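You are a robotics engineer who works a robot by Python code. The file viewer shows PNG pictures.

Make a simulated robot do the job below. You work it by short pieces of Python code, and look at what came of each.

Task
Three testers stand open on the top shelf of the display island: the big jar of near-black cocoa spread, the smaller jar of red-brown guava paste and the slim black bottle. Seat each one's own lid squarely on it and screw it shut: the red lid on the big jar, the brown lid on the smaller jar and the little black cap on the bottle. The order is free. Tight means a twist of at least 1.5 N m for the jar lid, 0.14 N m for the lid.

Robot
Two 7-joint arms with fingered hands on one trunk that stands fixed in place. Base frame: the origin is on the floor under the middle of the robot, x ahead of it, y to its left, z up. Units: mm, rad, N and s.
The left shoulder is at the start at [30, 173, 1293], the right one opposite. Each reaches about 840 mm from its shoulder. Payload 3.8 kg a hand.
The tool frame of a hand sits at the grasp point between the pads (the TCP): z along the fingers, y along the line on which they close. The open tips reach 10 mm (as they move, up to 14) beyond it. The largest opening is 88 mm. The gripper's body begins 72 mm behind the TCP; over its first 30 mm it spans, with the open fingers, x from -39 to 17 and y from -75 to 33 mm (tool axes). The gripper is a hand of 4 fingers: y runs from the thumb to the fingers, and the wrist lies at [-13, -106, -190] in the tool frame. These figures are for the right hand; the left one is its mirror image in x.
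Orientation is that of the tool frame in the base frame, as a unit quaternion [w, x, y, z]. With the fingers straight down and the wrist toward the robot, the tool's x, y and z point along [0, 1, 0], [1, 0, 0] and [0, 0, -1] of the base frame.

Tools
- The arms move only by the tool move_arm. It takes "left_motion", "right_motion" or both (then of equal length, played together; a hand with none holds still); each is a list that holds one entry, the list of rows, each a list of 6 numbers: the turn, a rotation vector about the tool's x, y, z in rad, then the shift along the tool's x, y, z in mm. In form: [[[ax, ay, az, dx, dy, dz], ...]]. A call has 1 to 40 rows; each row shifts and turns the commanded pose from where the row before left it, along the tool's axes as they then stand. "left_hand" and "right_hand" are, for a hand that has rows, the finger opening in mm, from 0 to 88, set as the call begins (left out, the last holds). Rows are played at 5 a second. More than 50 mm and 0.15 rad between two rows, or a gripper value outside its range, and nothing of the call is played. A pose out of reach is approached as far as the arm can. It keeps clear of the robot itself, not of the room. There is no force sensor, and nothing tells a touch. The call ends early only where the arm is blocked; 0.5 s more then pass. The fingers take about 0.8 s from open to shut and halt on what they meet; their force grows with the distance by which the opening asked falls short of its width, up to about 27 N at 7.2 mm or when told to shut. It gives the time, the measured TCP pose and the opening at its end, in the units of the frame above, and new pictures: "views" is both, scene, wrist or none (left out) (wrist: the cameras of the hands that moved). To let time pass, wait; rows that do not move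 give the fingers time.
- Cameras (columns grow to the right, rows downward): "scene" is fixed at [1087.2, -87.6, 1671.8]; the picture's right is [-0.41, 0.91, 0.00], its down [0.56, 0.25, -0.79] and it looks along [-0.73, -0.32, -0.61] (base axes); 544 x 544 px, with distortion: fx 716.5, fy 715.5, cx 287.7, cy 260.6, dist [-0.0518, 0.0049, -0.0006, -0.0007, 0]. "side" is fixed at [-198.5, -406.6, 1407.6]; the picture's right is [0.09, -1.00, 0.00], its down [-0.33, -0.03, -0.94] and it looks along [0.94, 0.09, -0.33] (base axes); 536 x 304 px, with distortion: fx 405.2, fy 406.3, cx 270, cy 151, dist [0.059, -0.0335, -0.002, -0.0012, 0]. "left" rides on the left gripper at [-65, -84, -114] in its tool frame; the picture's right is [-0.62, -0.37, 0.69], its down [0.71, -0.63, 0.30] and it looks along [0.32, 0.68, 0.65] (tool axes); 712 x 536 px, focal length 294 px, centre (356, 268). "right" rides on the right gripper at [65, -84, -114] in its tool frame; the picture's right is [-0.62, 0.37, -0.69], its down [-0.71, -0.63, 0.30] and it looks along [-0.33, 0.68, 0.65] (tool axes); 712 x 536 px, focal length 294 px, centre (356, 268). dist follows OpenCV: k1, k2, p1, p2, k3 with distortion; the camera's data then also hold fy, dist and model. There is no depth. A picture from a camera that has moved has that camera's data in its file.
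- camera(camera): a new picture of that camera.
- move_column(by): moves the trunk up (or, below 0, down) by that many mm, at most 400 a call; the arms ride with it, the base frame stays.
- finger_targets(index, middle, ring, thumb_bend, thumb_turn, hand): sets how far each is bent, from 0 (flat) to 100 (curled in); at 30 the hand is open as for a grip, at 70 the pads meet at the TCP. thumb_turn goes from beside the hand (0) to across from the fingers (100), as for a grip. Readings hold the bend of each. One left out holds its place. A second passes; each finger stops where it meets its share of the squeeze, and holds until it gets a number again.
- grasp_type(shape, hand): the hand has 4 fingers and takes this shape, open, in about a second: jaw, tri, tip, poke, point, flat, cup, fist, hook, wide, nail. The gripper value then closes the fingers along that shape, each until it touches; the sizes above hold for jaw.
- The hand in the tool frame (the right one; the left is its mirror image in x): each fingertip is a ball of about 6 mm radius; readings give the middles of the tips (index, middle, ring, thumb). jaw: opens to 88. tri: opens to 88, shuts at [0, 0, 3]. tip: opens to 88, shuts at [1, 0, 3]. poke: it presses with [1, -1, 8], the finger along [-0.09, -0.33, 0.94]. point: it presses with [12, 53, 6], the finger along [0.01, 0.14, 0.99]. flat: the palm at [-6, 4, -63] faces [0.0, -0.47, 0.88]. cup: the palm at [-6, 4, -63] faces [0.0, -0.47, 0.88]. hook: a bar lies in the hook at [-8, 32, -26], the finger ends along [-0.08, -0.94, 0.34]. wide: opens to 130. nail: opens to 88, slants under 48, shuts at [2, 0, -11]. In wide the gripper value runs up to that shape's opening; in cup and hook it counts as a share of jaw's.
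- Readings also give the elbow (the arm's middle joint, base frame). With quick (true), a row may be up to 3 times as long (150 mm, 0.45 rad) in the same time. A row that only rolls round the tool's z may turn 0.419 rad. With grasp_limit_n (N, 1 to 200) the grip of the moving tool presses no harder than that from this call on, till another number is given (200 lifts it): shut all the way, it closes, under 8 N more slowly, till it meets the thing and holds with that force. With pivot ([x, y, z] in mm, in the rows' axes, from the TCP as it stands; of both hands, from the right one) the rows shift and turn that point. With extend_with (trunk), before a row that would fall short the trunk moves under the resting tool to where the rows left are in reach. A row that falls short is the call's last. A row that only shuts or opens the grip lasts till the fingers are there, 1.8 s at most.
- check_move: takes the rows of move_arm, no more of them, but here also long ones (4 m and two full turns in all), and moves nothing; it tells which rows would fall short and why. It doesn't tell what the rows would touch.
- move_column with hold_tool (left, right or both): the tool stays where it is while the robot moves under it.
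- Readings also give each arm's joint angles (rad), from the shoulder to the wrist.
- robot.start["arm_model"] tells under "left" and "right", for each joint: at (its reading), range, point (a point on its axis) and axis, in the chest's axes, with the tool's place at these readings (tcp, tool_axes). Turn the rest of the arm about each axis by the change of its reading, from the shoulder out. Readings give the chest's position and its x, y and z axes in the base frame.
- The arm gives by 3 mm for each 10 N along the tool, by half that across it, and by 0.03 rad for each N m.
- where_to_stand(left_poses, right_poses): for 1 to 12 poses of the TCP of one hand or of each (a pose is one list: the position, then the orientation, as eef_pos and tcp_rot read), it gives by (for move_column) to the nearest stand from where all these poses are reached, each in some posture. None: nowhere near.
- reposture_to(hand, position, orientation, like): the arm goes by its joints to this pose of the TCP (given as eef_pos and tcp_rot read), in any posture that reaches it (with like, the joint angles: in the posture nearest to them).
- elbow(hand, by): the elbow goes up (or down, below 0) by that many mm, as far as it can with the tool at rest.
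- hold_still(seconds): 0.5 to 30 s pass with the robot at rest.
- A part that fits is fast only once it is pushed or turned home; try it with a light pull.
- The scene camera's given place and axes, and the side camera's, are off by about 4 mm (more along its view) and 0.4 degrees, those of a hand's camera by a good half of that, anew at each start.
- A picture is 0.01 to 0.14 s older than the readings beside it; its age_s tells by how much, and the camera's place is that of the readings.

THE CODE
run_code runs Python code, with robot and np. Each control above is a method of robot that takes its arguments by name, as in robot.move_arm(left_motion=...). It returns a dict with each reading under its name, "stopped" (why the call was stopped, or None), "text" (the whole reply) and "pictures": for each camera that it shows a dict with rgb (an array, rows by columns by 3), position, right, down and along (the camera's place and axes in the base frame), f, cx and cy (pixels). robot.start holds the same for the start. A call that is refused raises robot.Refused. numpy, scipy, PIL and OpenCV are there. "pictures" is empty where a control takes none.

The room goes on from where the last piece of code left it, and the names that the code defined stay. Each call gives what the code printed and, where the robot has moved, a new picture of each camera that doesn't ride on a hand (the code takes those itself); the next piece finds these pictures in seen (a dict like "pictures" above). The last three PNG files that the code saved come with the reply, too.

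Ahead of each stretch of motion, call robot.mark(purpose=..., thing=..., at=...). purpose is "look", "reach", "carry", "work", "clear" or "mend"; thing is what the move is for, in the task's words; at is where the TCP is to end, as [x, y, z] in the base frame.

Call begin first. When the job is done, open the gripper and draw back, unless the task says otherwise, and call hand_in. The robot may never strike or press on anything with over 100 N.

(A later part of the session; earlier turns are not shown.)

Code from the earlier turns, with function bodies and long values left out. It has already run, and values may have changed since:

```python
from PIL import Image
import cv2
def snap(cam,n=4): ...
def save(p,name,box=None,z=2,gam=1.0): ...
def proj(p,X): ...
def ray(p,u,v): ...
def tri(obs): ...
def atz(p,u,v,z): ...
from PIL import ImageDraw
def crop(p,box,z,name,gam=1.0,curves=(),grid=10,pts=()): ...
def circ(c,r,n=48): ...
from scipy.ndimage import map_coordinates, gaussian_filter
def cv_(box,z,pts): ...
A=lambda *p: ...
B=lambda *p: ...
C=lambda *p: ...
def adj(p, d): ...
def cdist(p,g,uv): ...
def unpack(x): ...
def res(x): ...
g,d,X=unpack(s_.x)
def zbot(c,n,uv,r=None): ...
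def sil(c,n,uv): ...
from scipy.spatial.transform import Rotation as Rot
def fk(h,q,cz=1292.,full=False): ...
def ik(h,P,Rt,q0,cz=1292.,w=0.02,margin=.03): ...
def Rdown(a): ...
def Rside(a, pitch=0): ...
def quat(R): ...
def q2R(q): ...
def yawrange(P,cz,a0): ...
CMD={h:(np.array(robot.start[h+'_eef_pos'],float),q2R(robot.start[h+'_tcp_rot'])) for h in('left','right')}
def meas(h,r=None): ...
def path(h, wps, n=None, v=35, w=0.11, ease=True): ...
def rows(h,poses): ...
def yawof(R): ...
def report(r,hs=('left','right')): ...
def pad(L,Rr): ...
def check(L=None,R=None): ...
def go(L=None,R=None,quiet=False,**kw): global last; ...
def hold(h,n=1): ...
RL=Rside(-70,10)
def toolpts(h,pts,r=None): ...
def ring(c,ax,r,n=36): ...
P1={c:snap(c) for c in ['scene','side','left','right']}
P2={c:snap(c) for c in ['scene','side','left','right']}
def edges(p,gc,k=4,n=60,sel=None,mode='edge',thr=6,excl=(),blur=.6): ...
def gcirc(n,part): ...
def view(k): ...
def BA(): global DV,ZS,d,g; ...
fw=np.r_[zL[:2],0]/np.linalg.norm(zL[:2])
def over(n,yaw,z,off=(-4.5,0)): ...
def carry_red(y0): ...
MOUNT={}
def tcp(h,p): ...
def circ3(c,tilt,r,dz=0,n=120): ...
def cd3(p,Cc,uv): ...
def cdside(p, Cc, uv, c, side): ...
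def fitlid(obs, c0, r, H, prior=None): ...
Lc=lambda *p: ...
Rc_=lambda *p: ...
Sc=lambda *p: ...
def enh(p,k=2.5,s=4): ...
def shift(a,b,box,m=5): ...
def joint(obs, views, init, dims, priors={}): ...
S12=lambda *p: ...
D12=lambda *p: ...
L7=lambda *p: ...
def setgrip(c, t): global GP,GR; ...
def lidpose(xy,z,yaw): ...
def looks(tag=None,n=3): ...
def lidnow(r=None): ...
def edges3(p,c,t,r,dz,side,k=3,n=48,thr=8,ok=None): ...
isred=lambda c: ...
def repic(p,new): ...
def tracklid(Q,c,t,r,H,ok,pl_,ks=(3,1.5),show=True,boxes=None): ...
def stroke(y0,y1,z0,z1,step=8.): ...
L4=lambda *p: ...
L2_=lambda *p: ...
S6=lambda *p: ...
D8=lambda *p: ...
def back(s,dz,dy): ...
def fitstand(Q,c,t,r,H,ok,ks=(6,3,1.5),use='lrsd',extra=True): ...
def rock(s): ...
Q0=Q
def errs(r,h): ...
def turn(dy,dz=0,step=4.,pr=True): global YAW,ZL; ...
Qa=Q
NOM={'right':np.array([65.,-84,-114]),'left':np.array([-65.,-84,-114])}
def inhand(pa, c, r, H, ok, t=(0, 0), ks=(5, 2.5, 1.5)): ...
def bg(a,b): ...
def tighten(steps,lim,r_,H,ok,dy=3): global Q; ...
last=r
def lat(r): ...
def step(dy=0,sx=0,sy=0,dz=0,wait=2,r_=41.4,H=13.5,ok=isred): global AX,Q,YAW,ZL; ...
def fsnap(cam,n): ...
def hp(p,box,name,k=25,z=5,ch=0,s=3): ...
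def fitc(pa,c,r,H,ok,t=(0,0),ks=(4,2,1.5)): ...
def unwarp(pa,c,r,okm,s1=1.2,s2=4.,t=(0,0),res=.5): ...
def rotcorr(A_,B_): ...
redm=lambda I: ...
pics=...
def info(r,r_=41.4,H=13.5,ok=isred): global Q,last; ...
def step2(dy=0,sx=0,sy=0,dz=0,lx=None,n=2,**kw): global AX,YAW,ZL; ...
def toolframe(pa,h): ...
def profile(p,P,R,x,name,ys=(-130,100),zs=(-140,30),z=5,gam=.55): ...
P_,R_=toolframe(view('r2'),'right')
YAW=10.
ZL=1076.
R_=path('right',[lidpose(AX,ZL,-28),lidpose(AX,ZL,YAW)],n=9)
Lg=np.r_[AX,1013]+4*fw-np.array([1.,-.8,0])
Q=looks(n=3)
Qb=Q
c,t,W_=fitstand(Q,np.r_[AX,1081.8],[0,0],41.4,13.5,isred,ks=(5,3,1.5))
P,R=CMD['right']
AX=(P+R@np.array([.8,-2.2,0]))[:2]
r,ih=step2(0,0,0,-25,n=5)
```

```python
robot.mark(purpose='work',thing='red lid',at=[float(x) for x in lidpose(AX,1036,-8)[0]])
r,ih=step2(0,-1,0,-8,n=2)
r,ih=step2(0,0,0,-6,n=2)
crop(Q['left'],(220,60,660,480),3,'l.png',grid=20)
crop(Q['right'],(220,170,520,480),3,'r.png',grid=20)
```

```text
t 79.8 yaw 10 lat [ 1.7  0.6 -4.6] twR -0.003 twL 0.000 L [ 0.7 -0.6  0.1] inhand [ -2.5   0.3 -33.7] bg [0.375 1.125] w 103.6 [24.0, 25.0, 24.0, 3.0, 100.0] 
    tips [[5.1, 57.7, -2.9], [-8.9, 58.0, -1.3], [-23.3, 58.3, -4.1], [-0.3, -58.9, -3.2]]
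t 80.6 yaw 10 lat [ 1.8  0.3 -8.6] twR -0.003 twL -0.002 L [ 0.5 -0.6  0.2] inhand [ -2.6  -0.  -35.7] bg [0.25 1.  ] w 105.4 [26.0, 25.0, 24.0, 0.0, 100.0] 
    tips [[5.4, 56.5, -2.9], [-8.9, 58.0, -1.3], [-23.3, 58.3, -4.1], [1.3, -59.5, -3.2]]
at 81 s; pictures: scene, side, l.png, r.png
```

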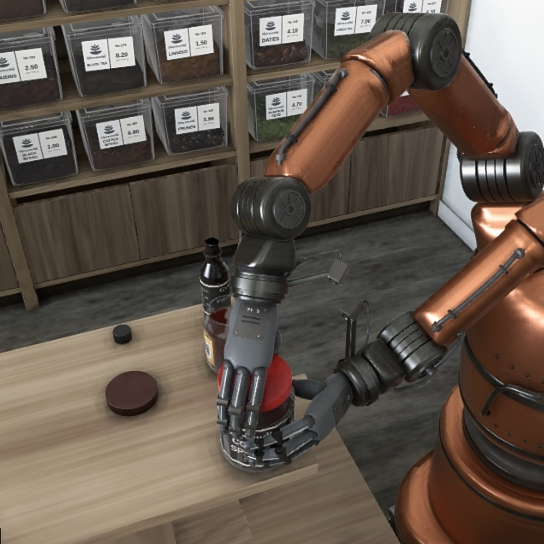

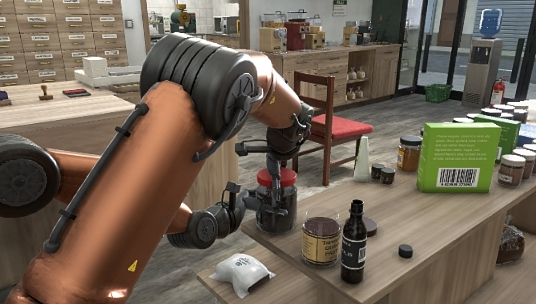

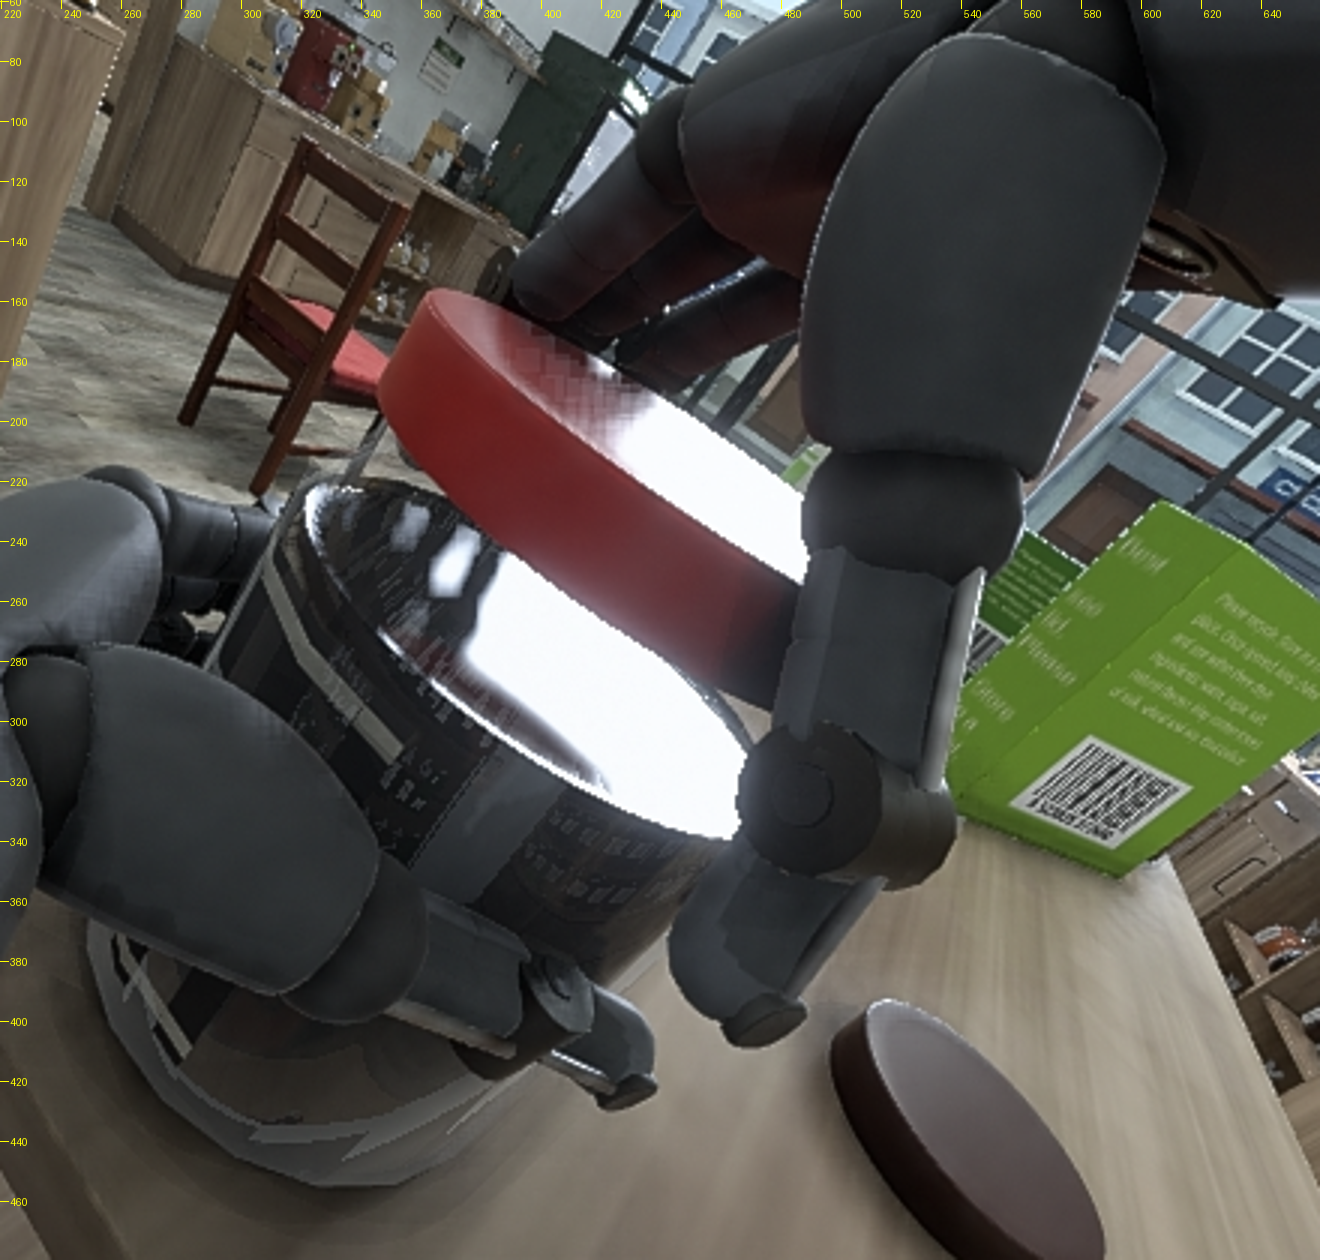

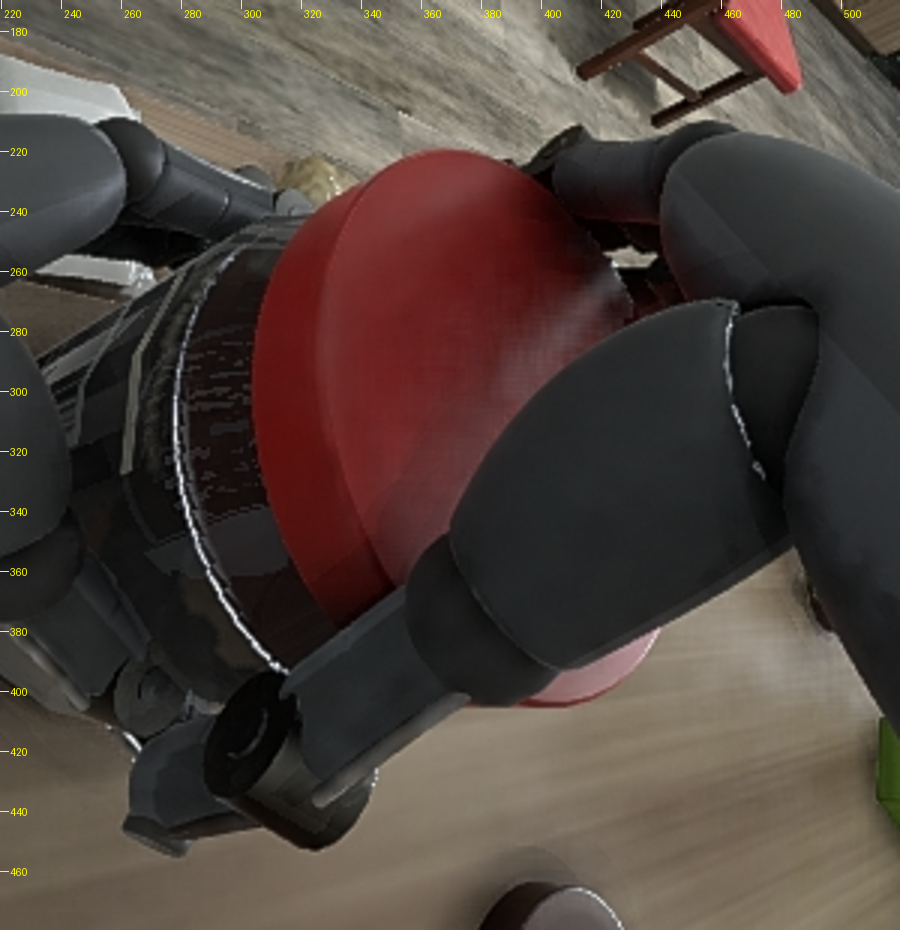

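```python
for dy,dz in ((3,-5),(4,-2),(3,0),(3,0),(3,0)):
    r,ih=step2(dy,0,0,dz)
    tw=errs(r,'right')[1][2]
    print('    jar',shift(Qb['left'],Q['left'],(300,280,360,330),m=12))
    if tw>.054 or abs(r['right_fingertips'][3][0])>10 or np.linalg.norm(lat(r)[:2])>5 or lat(r)[2]<-19:break
crop(Q['left'],(220,60,660,480),3,'l.png',grid=20)
crop(Q['right'],(220,170,520,480),3,'r.png',grid=20)
```

```text
t 81.5 yaw 7 lat [  1.6   1.  -12.6] twR -0.001 twL -0.002 L [ 0.4 -0.6  0.3] inhand [ -2.5   0.2 -36.3] bg [-0.125  0.375] w 104.0 [23.0, 25.0, 24.0, 0.0, 100.0] 
    tips [[6.0, 60.2, -3.0], [-8.9, 58.0, -1.3], [-23.3, 58.3, -4.1], [-0.9, -58.7, -4.5]]
    jar (array([ 1., -1.]), 0.76)
t 82.4 yaw 3 lat [  1.6   1.  -14.3] twR 0.017 twL -0.005 L [ 0.4 -0.5  0.3] inhand [ -2.2   0.5 -36.3] bg [-0.875 -0.125] w 104.2 [23.0, 25.0, 24.0, 0.0, 100.0] 
    tips [[5.0, 58.8, -3.3], [-8.9, 58.0, -1.3], [-23.3, 58.3, -4.1], [-0.9, -58.7, -4.5]]
    jar (array([ 1.25, -0.5 ]), 0.85)
t 83.4 yaw 0 lat [  0.4   0.9 -14. ] twR 0.017 twL -0.005 L [ 0.5 -0.5  0.4] inhand [ -2.1   0.8 -36.9] bg [-1.    -0.625] w 104.2 [25.0, 25.0, 24.0, 0.0, 100.0] 
    tips [[5.8, 58.0, -4.1], [-8.9, 58.0, -1.3], [-23.3, 58.3, -4.1], [0.0, -58.8, -3.1]]
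    jar (array([1.875, 0.25 ]), 0.84)
t 84.2 yaw -3 lat [  2.9   1.  -14.2] twR 0.018 twL -0.008 L [ 0.5 -0.4  0.4] inhand [ -3.5   1.3 -36.5] bg [-2.25 -1.5 ] w 104.8 [25.0, 25.0, 24.0, 0.0, 100.0] 
    tips [[5.8, 58.0, -4.1], [-8.9, 58.0, -1.3], [-23.3, 58.3, -4.1], [-0.6, -57.9, -3.1]]
    jar (array([5.75 , 4.125]), 0.8)
t 85.1 yaw -6 lat [  6.1   1.5 -14.2] twR 0.016 twL -0.008 L [ 0.6 -0.5  0.4] inhand [ -6.4   0.5 -36.5] bg [-2.625 -1.875] w 104.2 [26.0, 25.0, 24.0, 0.0, 100.0] 
    tips [[4.4, 56.2, -1.8], [-8.9, 58.0, -1.3], [-23.3, 58.3, -4.1], [2.7, -57.6, -3.1]]
    jar (array([5.75 , 4.125]), 0.81)
at 85 s; pictures: scene, side, l.png, r.png
```

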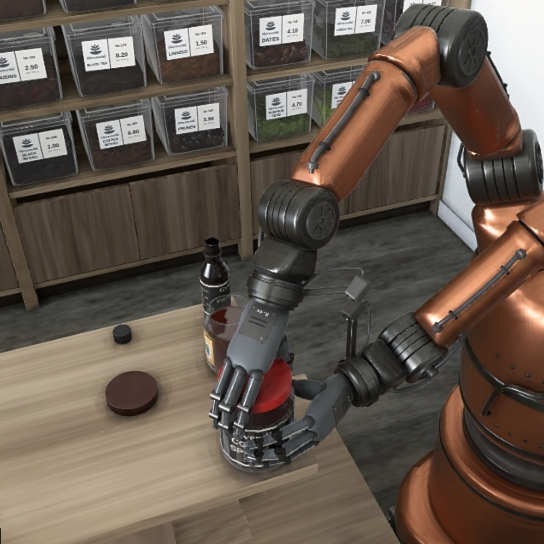

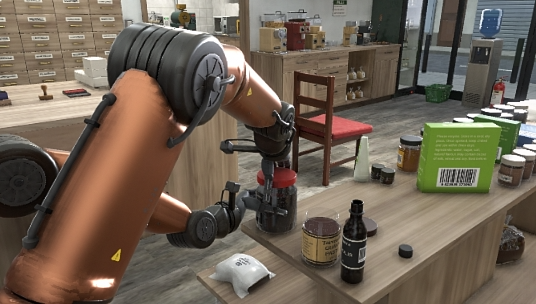

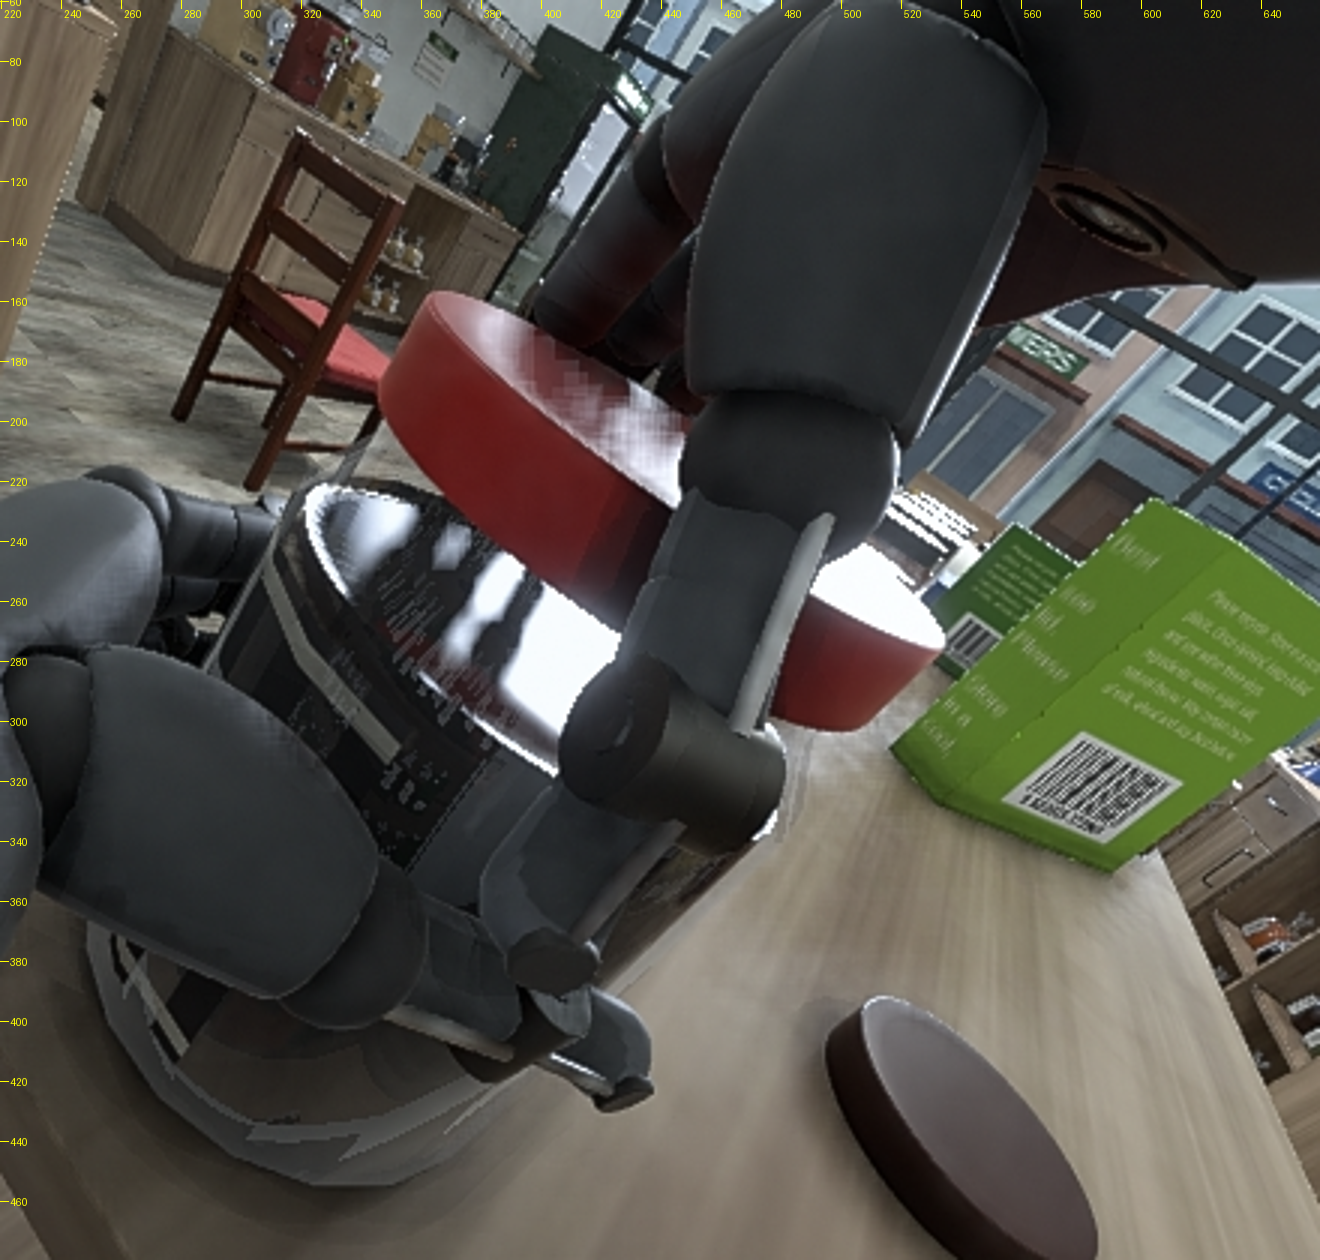

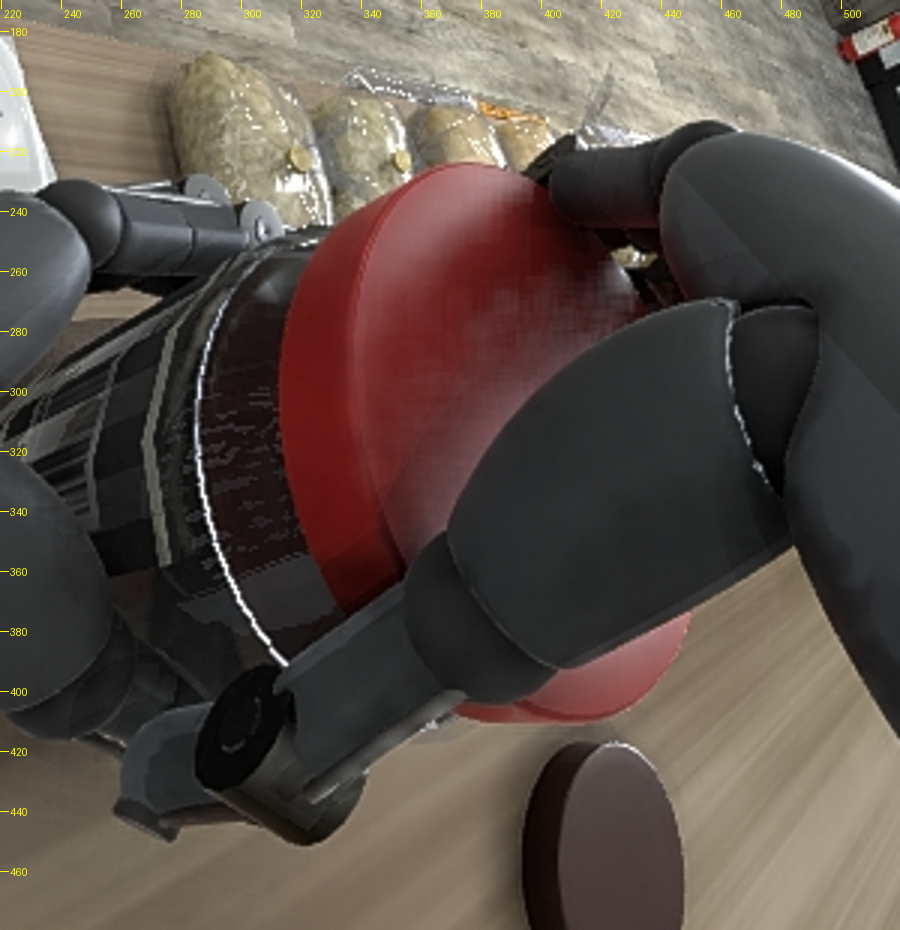

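```python
def edgeres(pa,c,r,dz,side,ok,n=1440,t=(0,0),k=1.6):
    a=pa.get('f32',pa['rgb'].astype(float));im=gaussian_filter(a,(.5,.5,0))
    C=circ3(c,t,r,dz,n);uv=proj(pa,C);uv2=proj(pa,circ3(c,t,r+1,dz,n))
    tt=np.roll(uv,-1,0)-np.roll(uv,1,0);nr=np.c_[tt[:,1],-tt[:,0]];nr/=np.linalg.norm(nr,axis=1)[:,None]
    gain=((uv2-uv)*nr).sum(1);nr*=np.sign(gain)[:,None];gain=abs(gain)
    nn=C-C.mean(0);f=(nn*(pa['position']-C)).sum(1)/np.linalg.norm(nn,axis=1)/np.linalg.norm(pa['position']-C,axis=1)
    s=np.arange(-3,3.01,.1);q=uv[:,None]+s[None,:,None]*nr[:,None]
    v=np.stack([map_coordinates(im[...,c_],[q[...,1],q[...,0]],order=3) for c_ in range(3)],-1)
    ch=v[...,0]-.5*(v[...,1]+v[...,2])   # redness
    hi=ch[:,:8].mean(1);lo=ch[:,-8:].mean(1);pos=((ch-lo[:,None])/(hi-lo+1e-6)[:,None]).mean(1)*6-3
    good=(hi-lo>35)&(abs(pos)<k)&((f>.05) if side=='near' else (f<-.05))&(abs(lo)<30)
    return np.arange(n)*360/n,pos,good,gain
def spectrum(E,Ns=range(16,130)):
    out={}
    for N in Ns:
        z=0;w=0
        for ang,pos,good,gain in E:
            m=good.astype(float);b=pos*m;tr=gaussian_filter(b,30,mode='wrap')/(gaussian_filter(m,30,mode='wrap')+1e-6);e=np.clip(pos-tr,-.4,.4)*m
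            z+=(e*gain*np.exp(-1j*np.radians(ang)*N)).sum();w+=(m*gain**2).sum()
        out[N]=2*z/w
    return out
for k,(p_,c_) in pics.items():
    if k in('r1','hover'):continue
    cc=fitc(p_,c_,41.4,13.5,isred);E=[edgeres(p_,cc,41.4,0,'far',isred),edgeres(p_,cc,41.4,-13.5,'near',isred)]
    S=spectrum(E);top=sorted(S,key=lambda N:-abs(S[N]))[:5];print(k,[int(e[2].sum()) for e in E],[(N,round(abs(S[N]),3)) for N in top],'|',[(N,round(abs(S[N]),3),round(np.degrees(-np.angle(S[N]))/N,1)) for N in(32,48,64)])
```

```text
r2 [724, 225] [(21, np.float64(0.063)), (19, np.float64(0.044)), (27, np.float64(0.038)), (22, np.float64(0.03)), (16, np.float64(0.03))] | [(32, np.float64(0.016), np.float64(-5.4)), (48, np.float64(0.021), np.float64(-0.1)), (64, np.float64(0.013), np.float64(-0.1))]
r3 [413, 128] [(22, np.float64(0.054)), (21, np.float64(0.049)), (23, np.float64(0.042)), (20, np.float64(0.036)), (19, np.float64(0.032))] | [(32, np.float64(0.015), np.float64(5.1)), (48, np.float64(0.013), np.float64(-1.3)), (64, np.float64(0.007), np.float64(-2.7))]
Q0 [520, 363] [(47, np.float64(0.027)), (23, np.float64(0.025)), (20, np.float64(0.025)), (34, np.float64(0.024)), (22, np.float64(0.024))] | [(32, np.float64(0.011), np.float64(-0.7)), (48, np.float64(0.021), np.float64(0.4)), (64, np.float64(0.006), np.float64(-2.4))]
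Qa [437, 329] [(48, np.float64(0.028)), (16, np.float64(0.025)), (47, np.float64(0.025)), (18, np.float64(0.022)), (49, np.float64(0.02))] | [(32, np.float64(0.006), np.float64(5.4)), (48, np.float64(0.028), np.float64(0.9)), (64, np.float64(0.009), np.float64(-0.7))]
Qb [499, 371] [(48, np.float64(0.027)), (18, np.float64(0.018)), (31, np.float64(0.018)), (45, np.float64(0.018)), (62, np.float64(0.017))] | [(32, np.float64(0.008), np.float64(4.7)), (48, np.float64(0.027), np.float64(-3.0)), (64, np.float64(0.008), np.float64(1.8))]
now [263, 369] [(29, np.float64(0.03)), (18, np.float64(0.027)), (21, np.float64(0.025)), (24, np.float64(0.025)), (19, np.float64(0.024))] | [(32, np.float64(0.023), np.float64(0.4)), (48, np.float64(0.015), np.float64(-2.8)), (64, np.float64(0.006), np.float64(2.3))]
at 85 s; pictures: none, as the robot has not moved
```

```python
import inspect
Qn=looks(n=6)
for k in ['left','right','scene']:
    Image.fromarray(Qn[k]['rgb']).resize((Qn[k]['rgb'].shape[1]*3//2,Qn[k]['rgb'].shape[0]*3//2),Image.BICUBIC).save(k+'.png')
```

```text
at 85 s; pictures: left.png, right.png, scene.png
```

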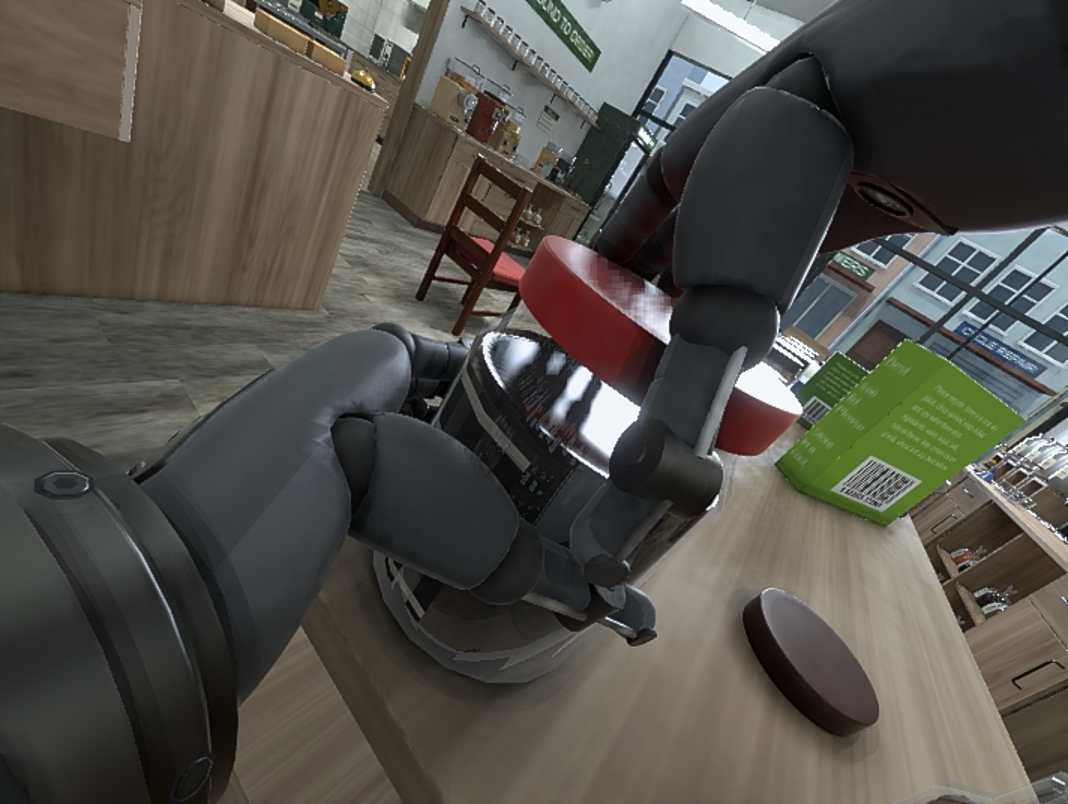

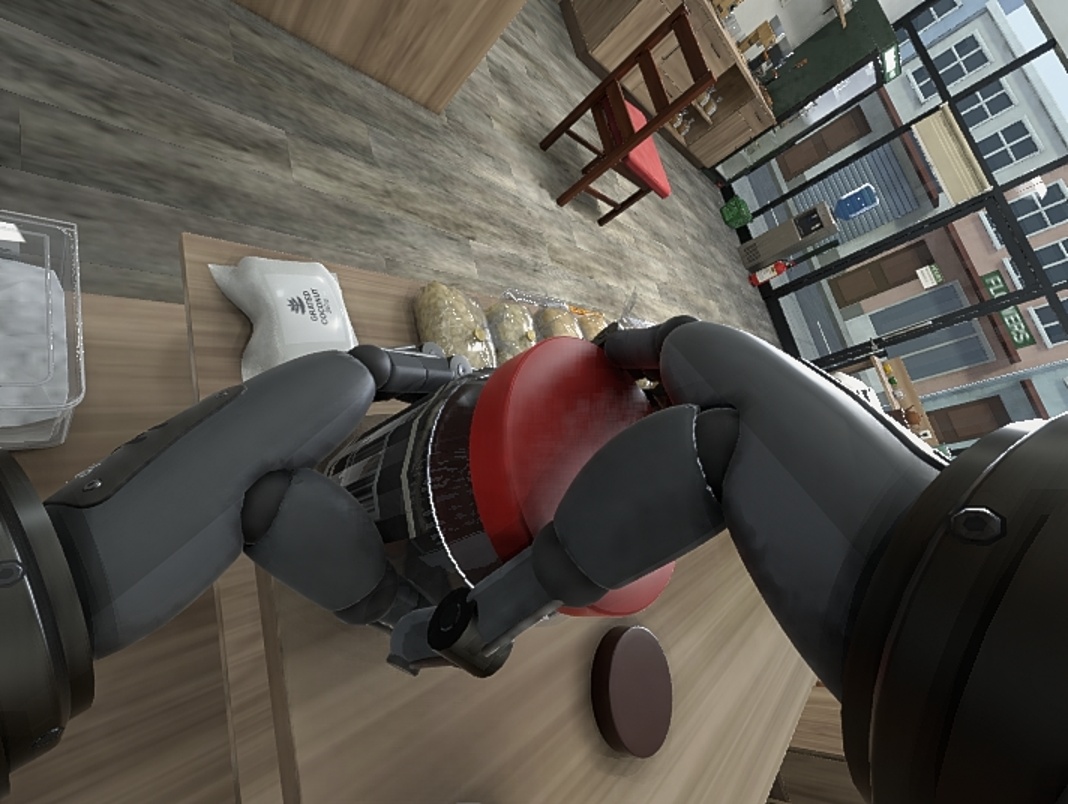

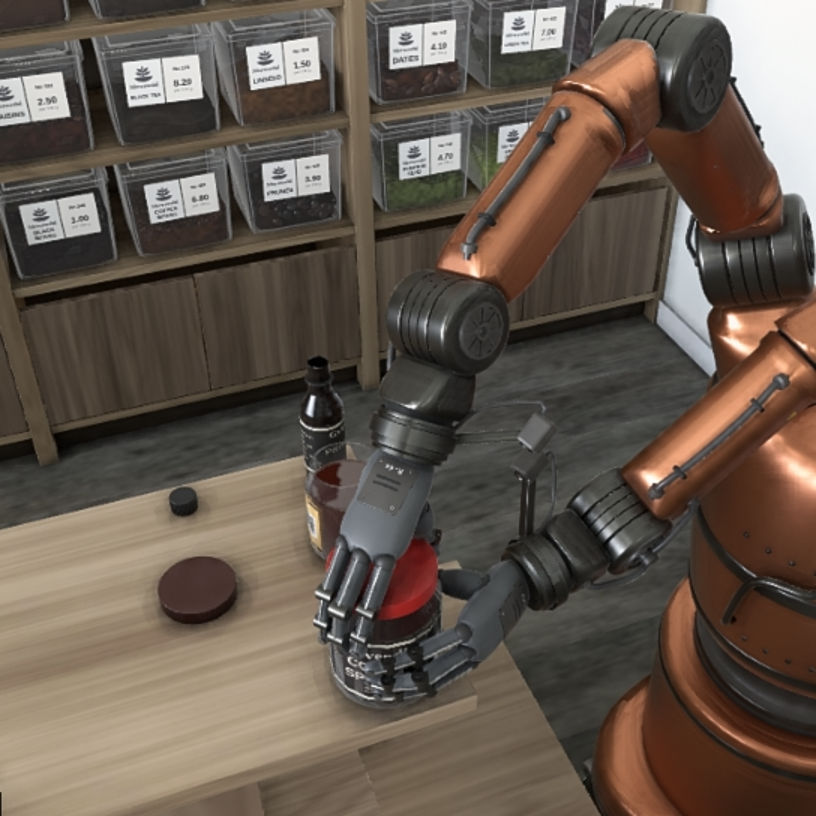

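```python
def phase(p,c,r=41.4,H=13.5,ok=isred):
    c2=fitc(p,c,r,H,ok)
    E=[edgeres(p,c2,r,dz,sd,ok) for dz,sd in((0,'far'),(-H,'near'))]
    S=spectrum(E);top=sorted(S,key=lambda n:-abs(S[n]))[:4]
    return c2.round(1),[(n,round(abs(S[n]),3)) for n in top],round(-np.degrees(np.angle(S[48]))/48,2),[int(e[2].sum()) for e in E]
F85={k:adj(fsnap(k,24),d[k]) for k in('right','left')}
print(c)
for k in F85: print(k,phase(F85[k],c))
print('Qb',phase(Qb['right'],c), phase(Qb['left'],c))
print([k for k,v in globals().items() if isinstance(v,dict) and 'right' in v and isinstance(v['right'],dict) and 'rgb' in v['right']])
```

```text
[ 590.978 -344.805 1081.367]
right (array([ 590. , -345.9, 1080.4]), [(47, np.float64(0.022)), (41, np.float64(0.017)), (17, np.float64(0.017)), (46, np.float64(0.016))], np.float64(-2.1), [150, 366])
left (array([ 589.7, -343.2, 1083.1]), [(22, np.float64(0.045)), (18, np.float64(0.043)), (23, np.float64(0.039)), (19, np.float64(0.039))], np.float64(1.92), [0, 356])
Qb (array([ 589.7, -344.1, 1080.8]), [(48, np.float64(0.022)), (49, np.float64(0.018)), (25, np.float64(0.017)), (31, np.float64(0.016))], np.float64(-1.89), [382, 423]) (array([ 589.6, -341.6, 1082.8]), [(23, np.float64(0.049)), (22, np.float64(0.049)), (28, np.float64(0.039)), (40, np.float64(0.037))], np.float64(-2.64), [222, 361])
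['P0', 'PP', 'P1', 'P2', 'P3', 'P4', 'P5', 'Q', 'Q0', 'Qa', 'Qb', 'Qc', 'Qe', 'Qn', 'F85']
at 85 s; pictures: none, as the robot has not moved
```

```python
tp=lambda h:toolpts(h,last[h+'_fingertips'])
crop(F85['left'],(330,60,600,460),3,'a.png',gam=.6,grid=20,pts=list(tp('right'))+list(tp('left')))
crop(F85['right'],(200,190,520,470),3,'b.png',gam=.6,grid=20,pts=list(tp('right'))+list(tp('left')))
Sd=adj(fsnap('side',16),d['side']);Sc=adj(fsnap('scene',16),d['scene'])
u,v=proj(Sd,np.array([590,-345,1070.]))[0].astype(int)
a=crop(Sd,(u-50,v-60,u+50,v+60),7,'t1.png',gam=.6,grid=20)
u,v=proj(Sc,np.array([590,-345,1070.]))[0].astype(int)
b=crop(Sc,(u-60,v-70,u+80,v+98),5,'t2.png',gam=.6,grid=20)
im=Image.new('RGB',(a.width+b.width,max(a.height,b.height)));im.paste(a,(0,0));im.paste(b,(a.width,0));im.save('c.png')
print(tp('right'),tp('left'))
```

```text
[[ 646.338 -338.618 1046.796]
 [ 646.954 -352.025 1046.314]
 [ 645.931 -366.393 1049.108]
 [ 532.831 -330.183 1046.488]] [[ 637.597 -334.834 1017.655]
 [ 635.922 -334.714 1003.362]
 [ 635.951 -329.518  990.507]
 [ 544.984 -366.93  1012.566]]
at 85 s; pictures: t1.png, t2.png, c.png
```

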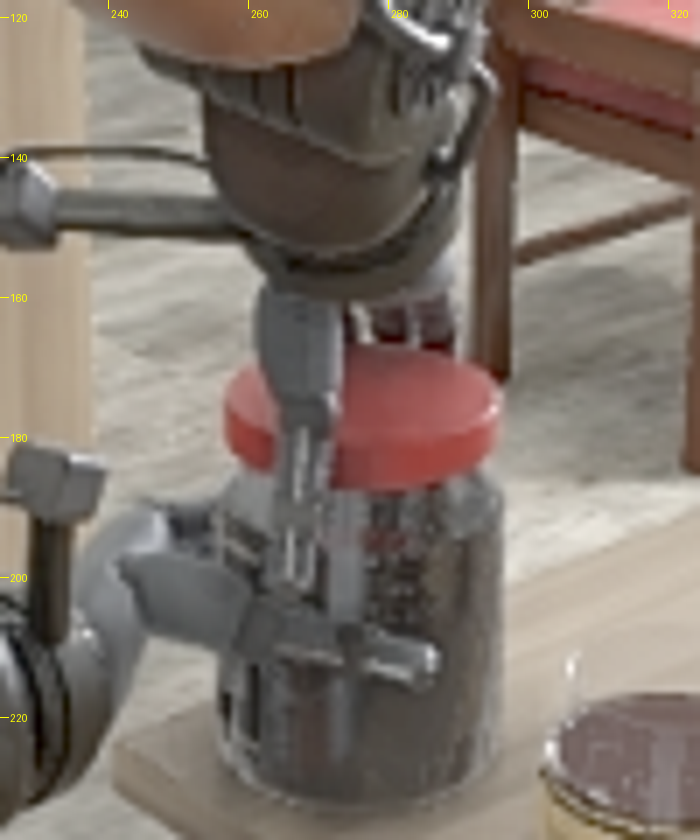

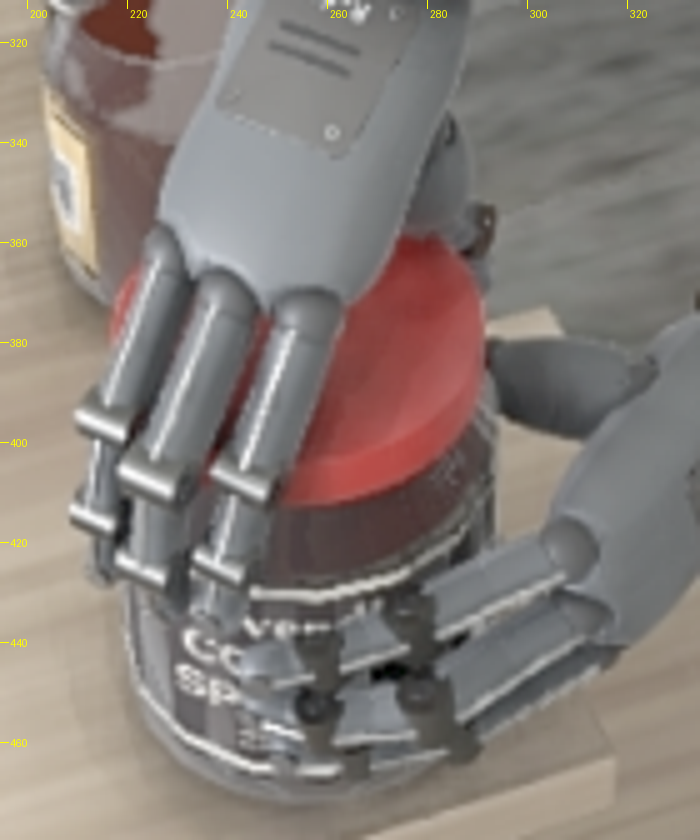

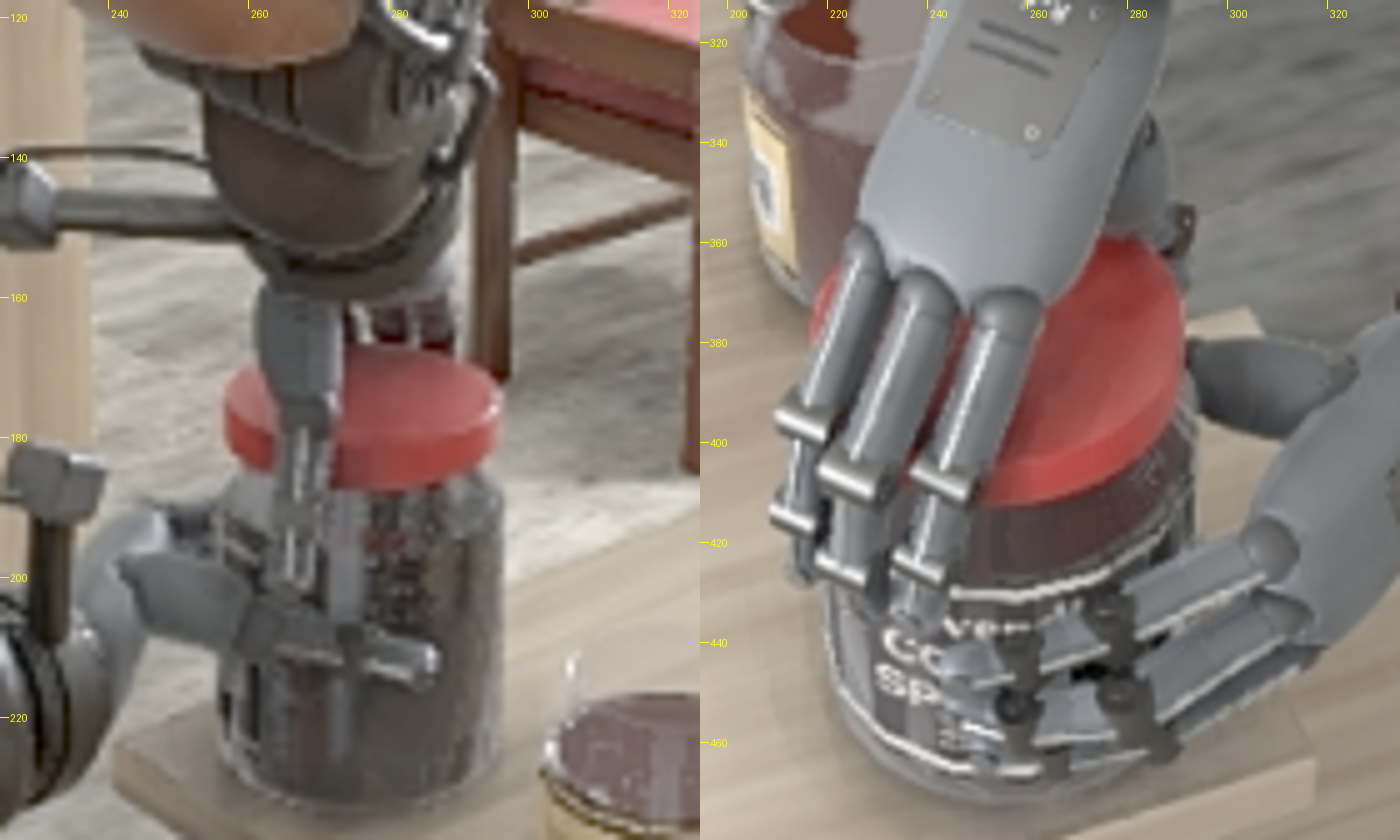

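View a.png

```text
The path a.png is not an absolute path, it should start with `/`. Maybe you meant /a.png?
```

```python
crop(F85['left'],(330,60,600,460),3,'a2.png',gam=.6,grid=20,pts=list(tp('right'))+list(tp('left')))
crop(F85['right'],(200,190,520,470),3,'b2.png',gam=.6,grid=20,pts=list(tp('right'))+list(tp('left')))
crop(Qa['left'],(330,60,600,460),3,'c2.png',gam=.6,grid=20)
import os;print(os.getcwd())
```

```text
/workdir/runs/start0
at 85 s; pictures: a2.png, b2.png, c2.png
```

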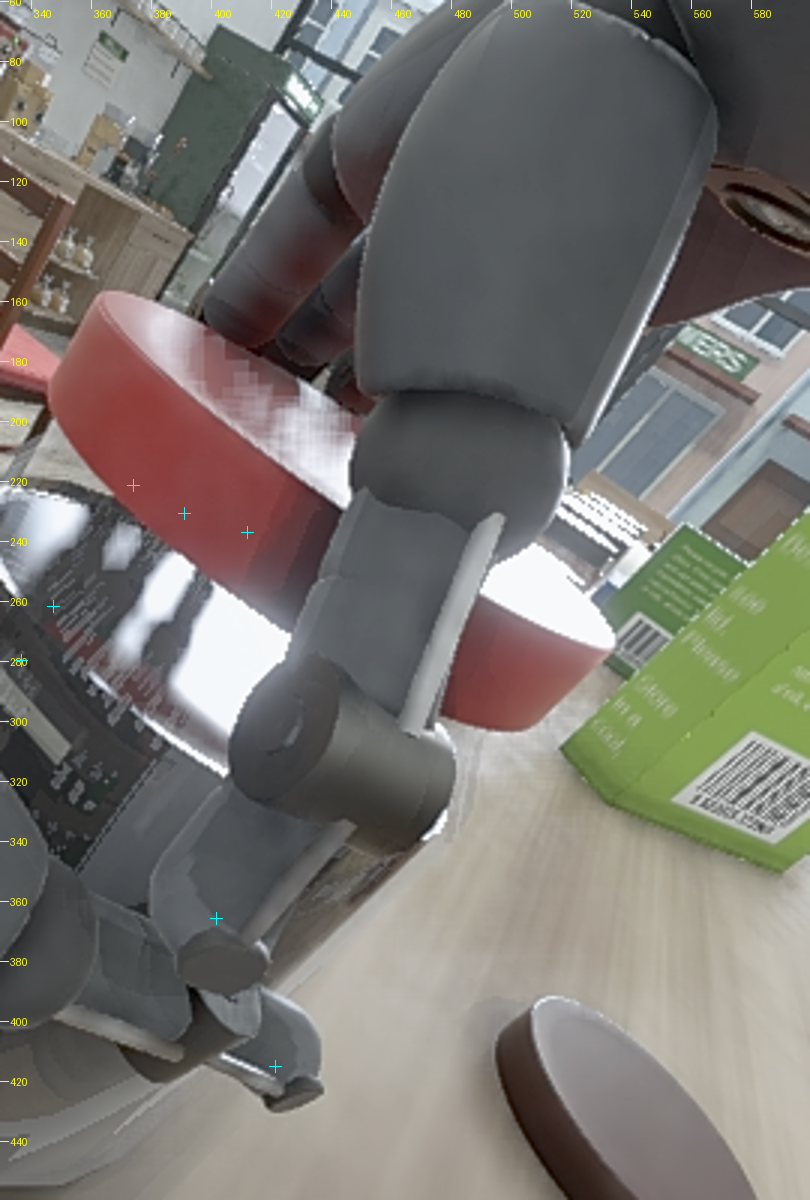

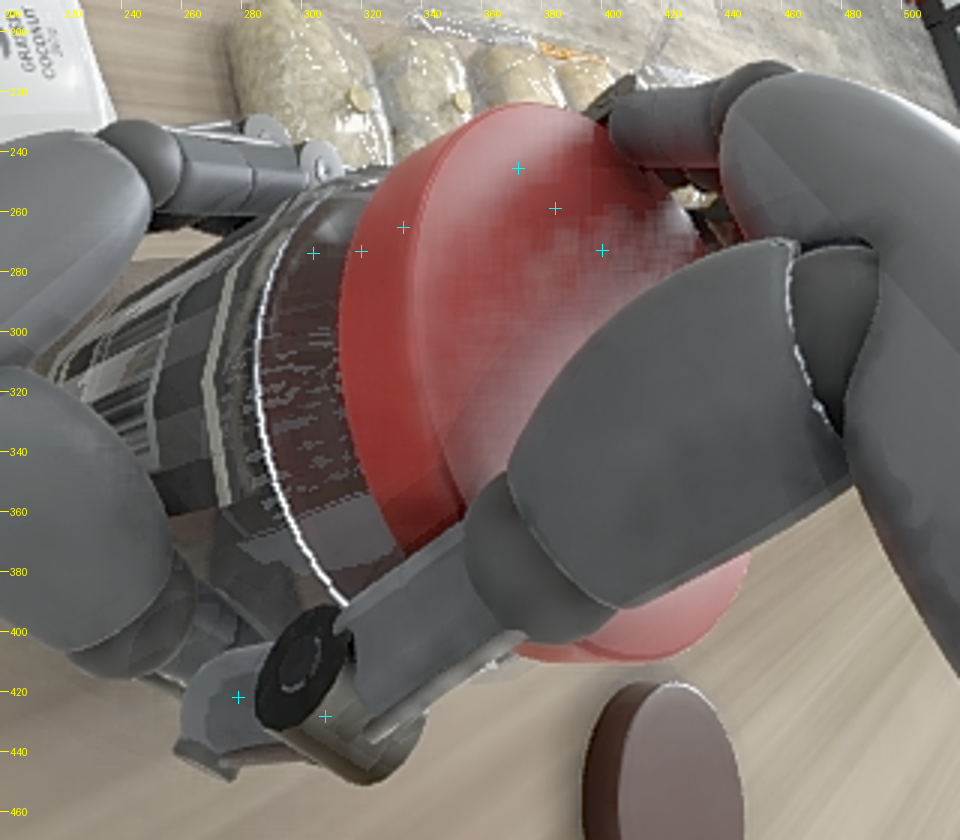

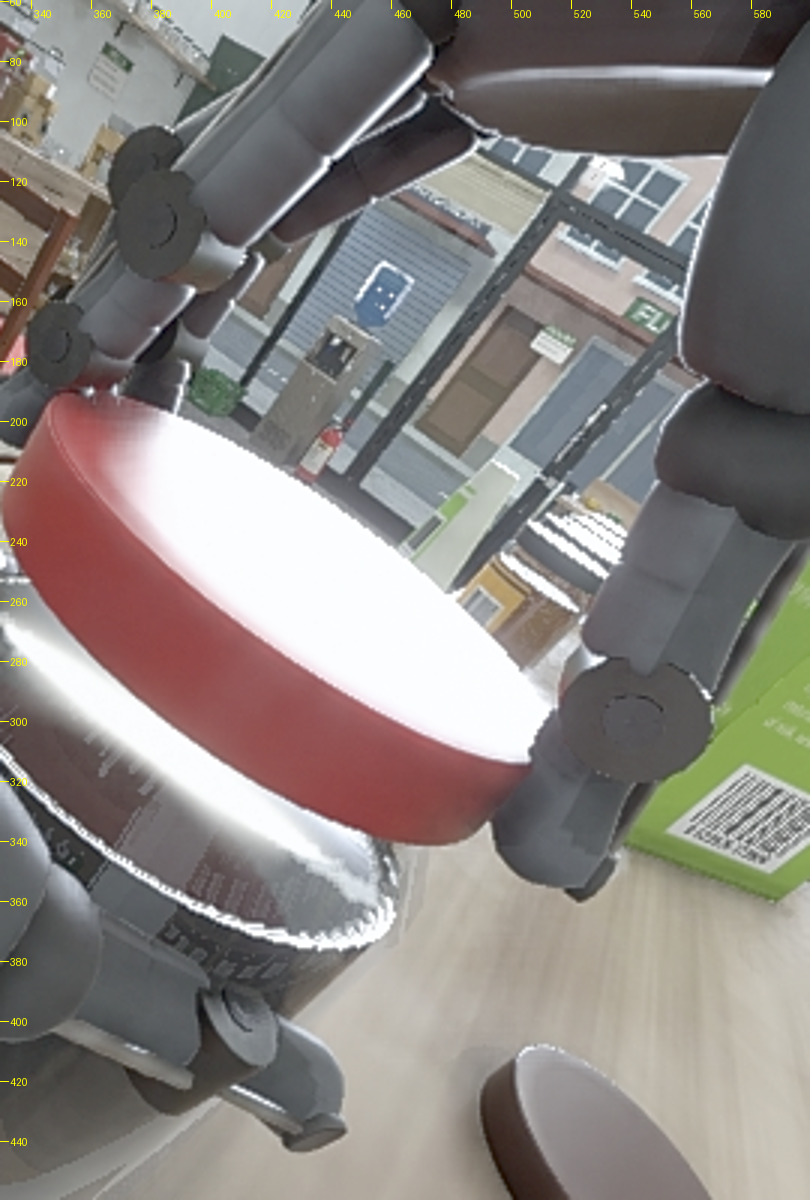

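```python
print([x.round(3) for x in errs(last,'right')],[x.round(3) for x in errs(last,'left')])
AX=np.array([590.3,-344.6]);GP=np.array([1.,.5,0]);YAW=4.;ZL=1076.6
Rp=path('right',[lidpose(AX,1050,-6),lidpose(AX,ZL,YAW)],n=5)
robot.mark(purpose='reach',thing='red lid',at=[float(x) for x in Rp[-1][0]])
r=go(R=Rp,right_hand=100)
Q=looks(n=4)
c=np.array([590.3,-344.6,1081.6]);c,t,W=fitstand(Q,c,(0,0),41.4,13.5,isred)
print(c,t,inhand(Q['right'],c,41.4,13.5,isred),[x.round(3) for x in errs(last,'left')])
crop(Q['left'],(300,60,620,460),3,'a.png',gam=.6,grid=20)
```

```text
[array([ 2.351,  5.955, 14.2  ]), array([-0.001, -0.014,  0.016])] [array([ 0.632, -0.541,  0.4  ]), array([-0.002,  0.002, -0.008])]
t 86.4 stopped None
right [ 590.  -345.9 1077.4] err [ 0.1 -0.3  0.8] [-0.     0.003 -0.002] yaw 3.9 w 100.9 tips [[5.0, 56.0, -0.3], [-9.0, 55.9, 0.4], [-22.7, 56.0, -3.1], [0.5, -55.5, -2.2]]
lid [ 591.2 -346.8 1081.3] tilt [-0.   0.3]
brown [ 587.7 -528.9  975.1] tilt [0.1 0. ]
view offsets [ 0.7  1.2  1.1 -0.9  0.1  0.5  1.  -0.3  0.2  0.3  0.7  0. ] res 1.8 0.41
[ 591.22  -346.799 1081.334] [-0.     0.005] [-0.5 -2.8 -3.3] [array([ 1.732, -1.641,  0.7  ]), array([ 0.001, -0.001, -0.003])]
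at 86 s; pictures: scene, side, a.png
```

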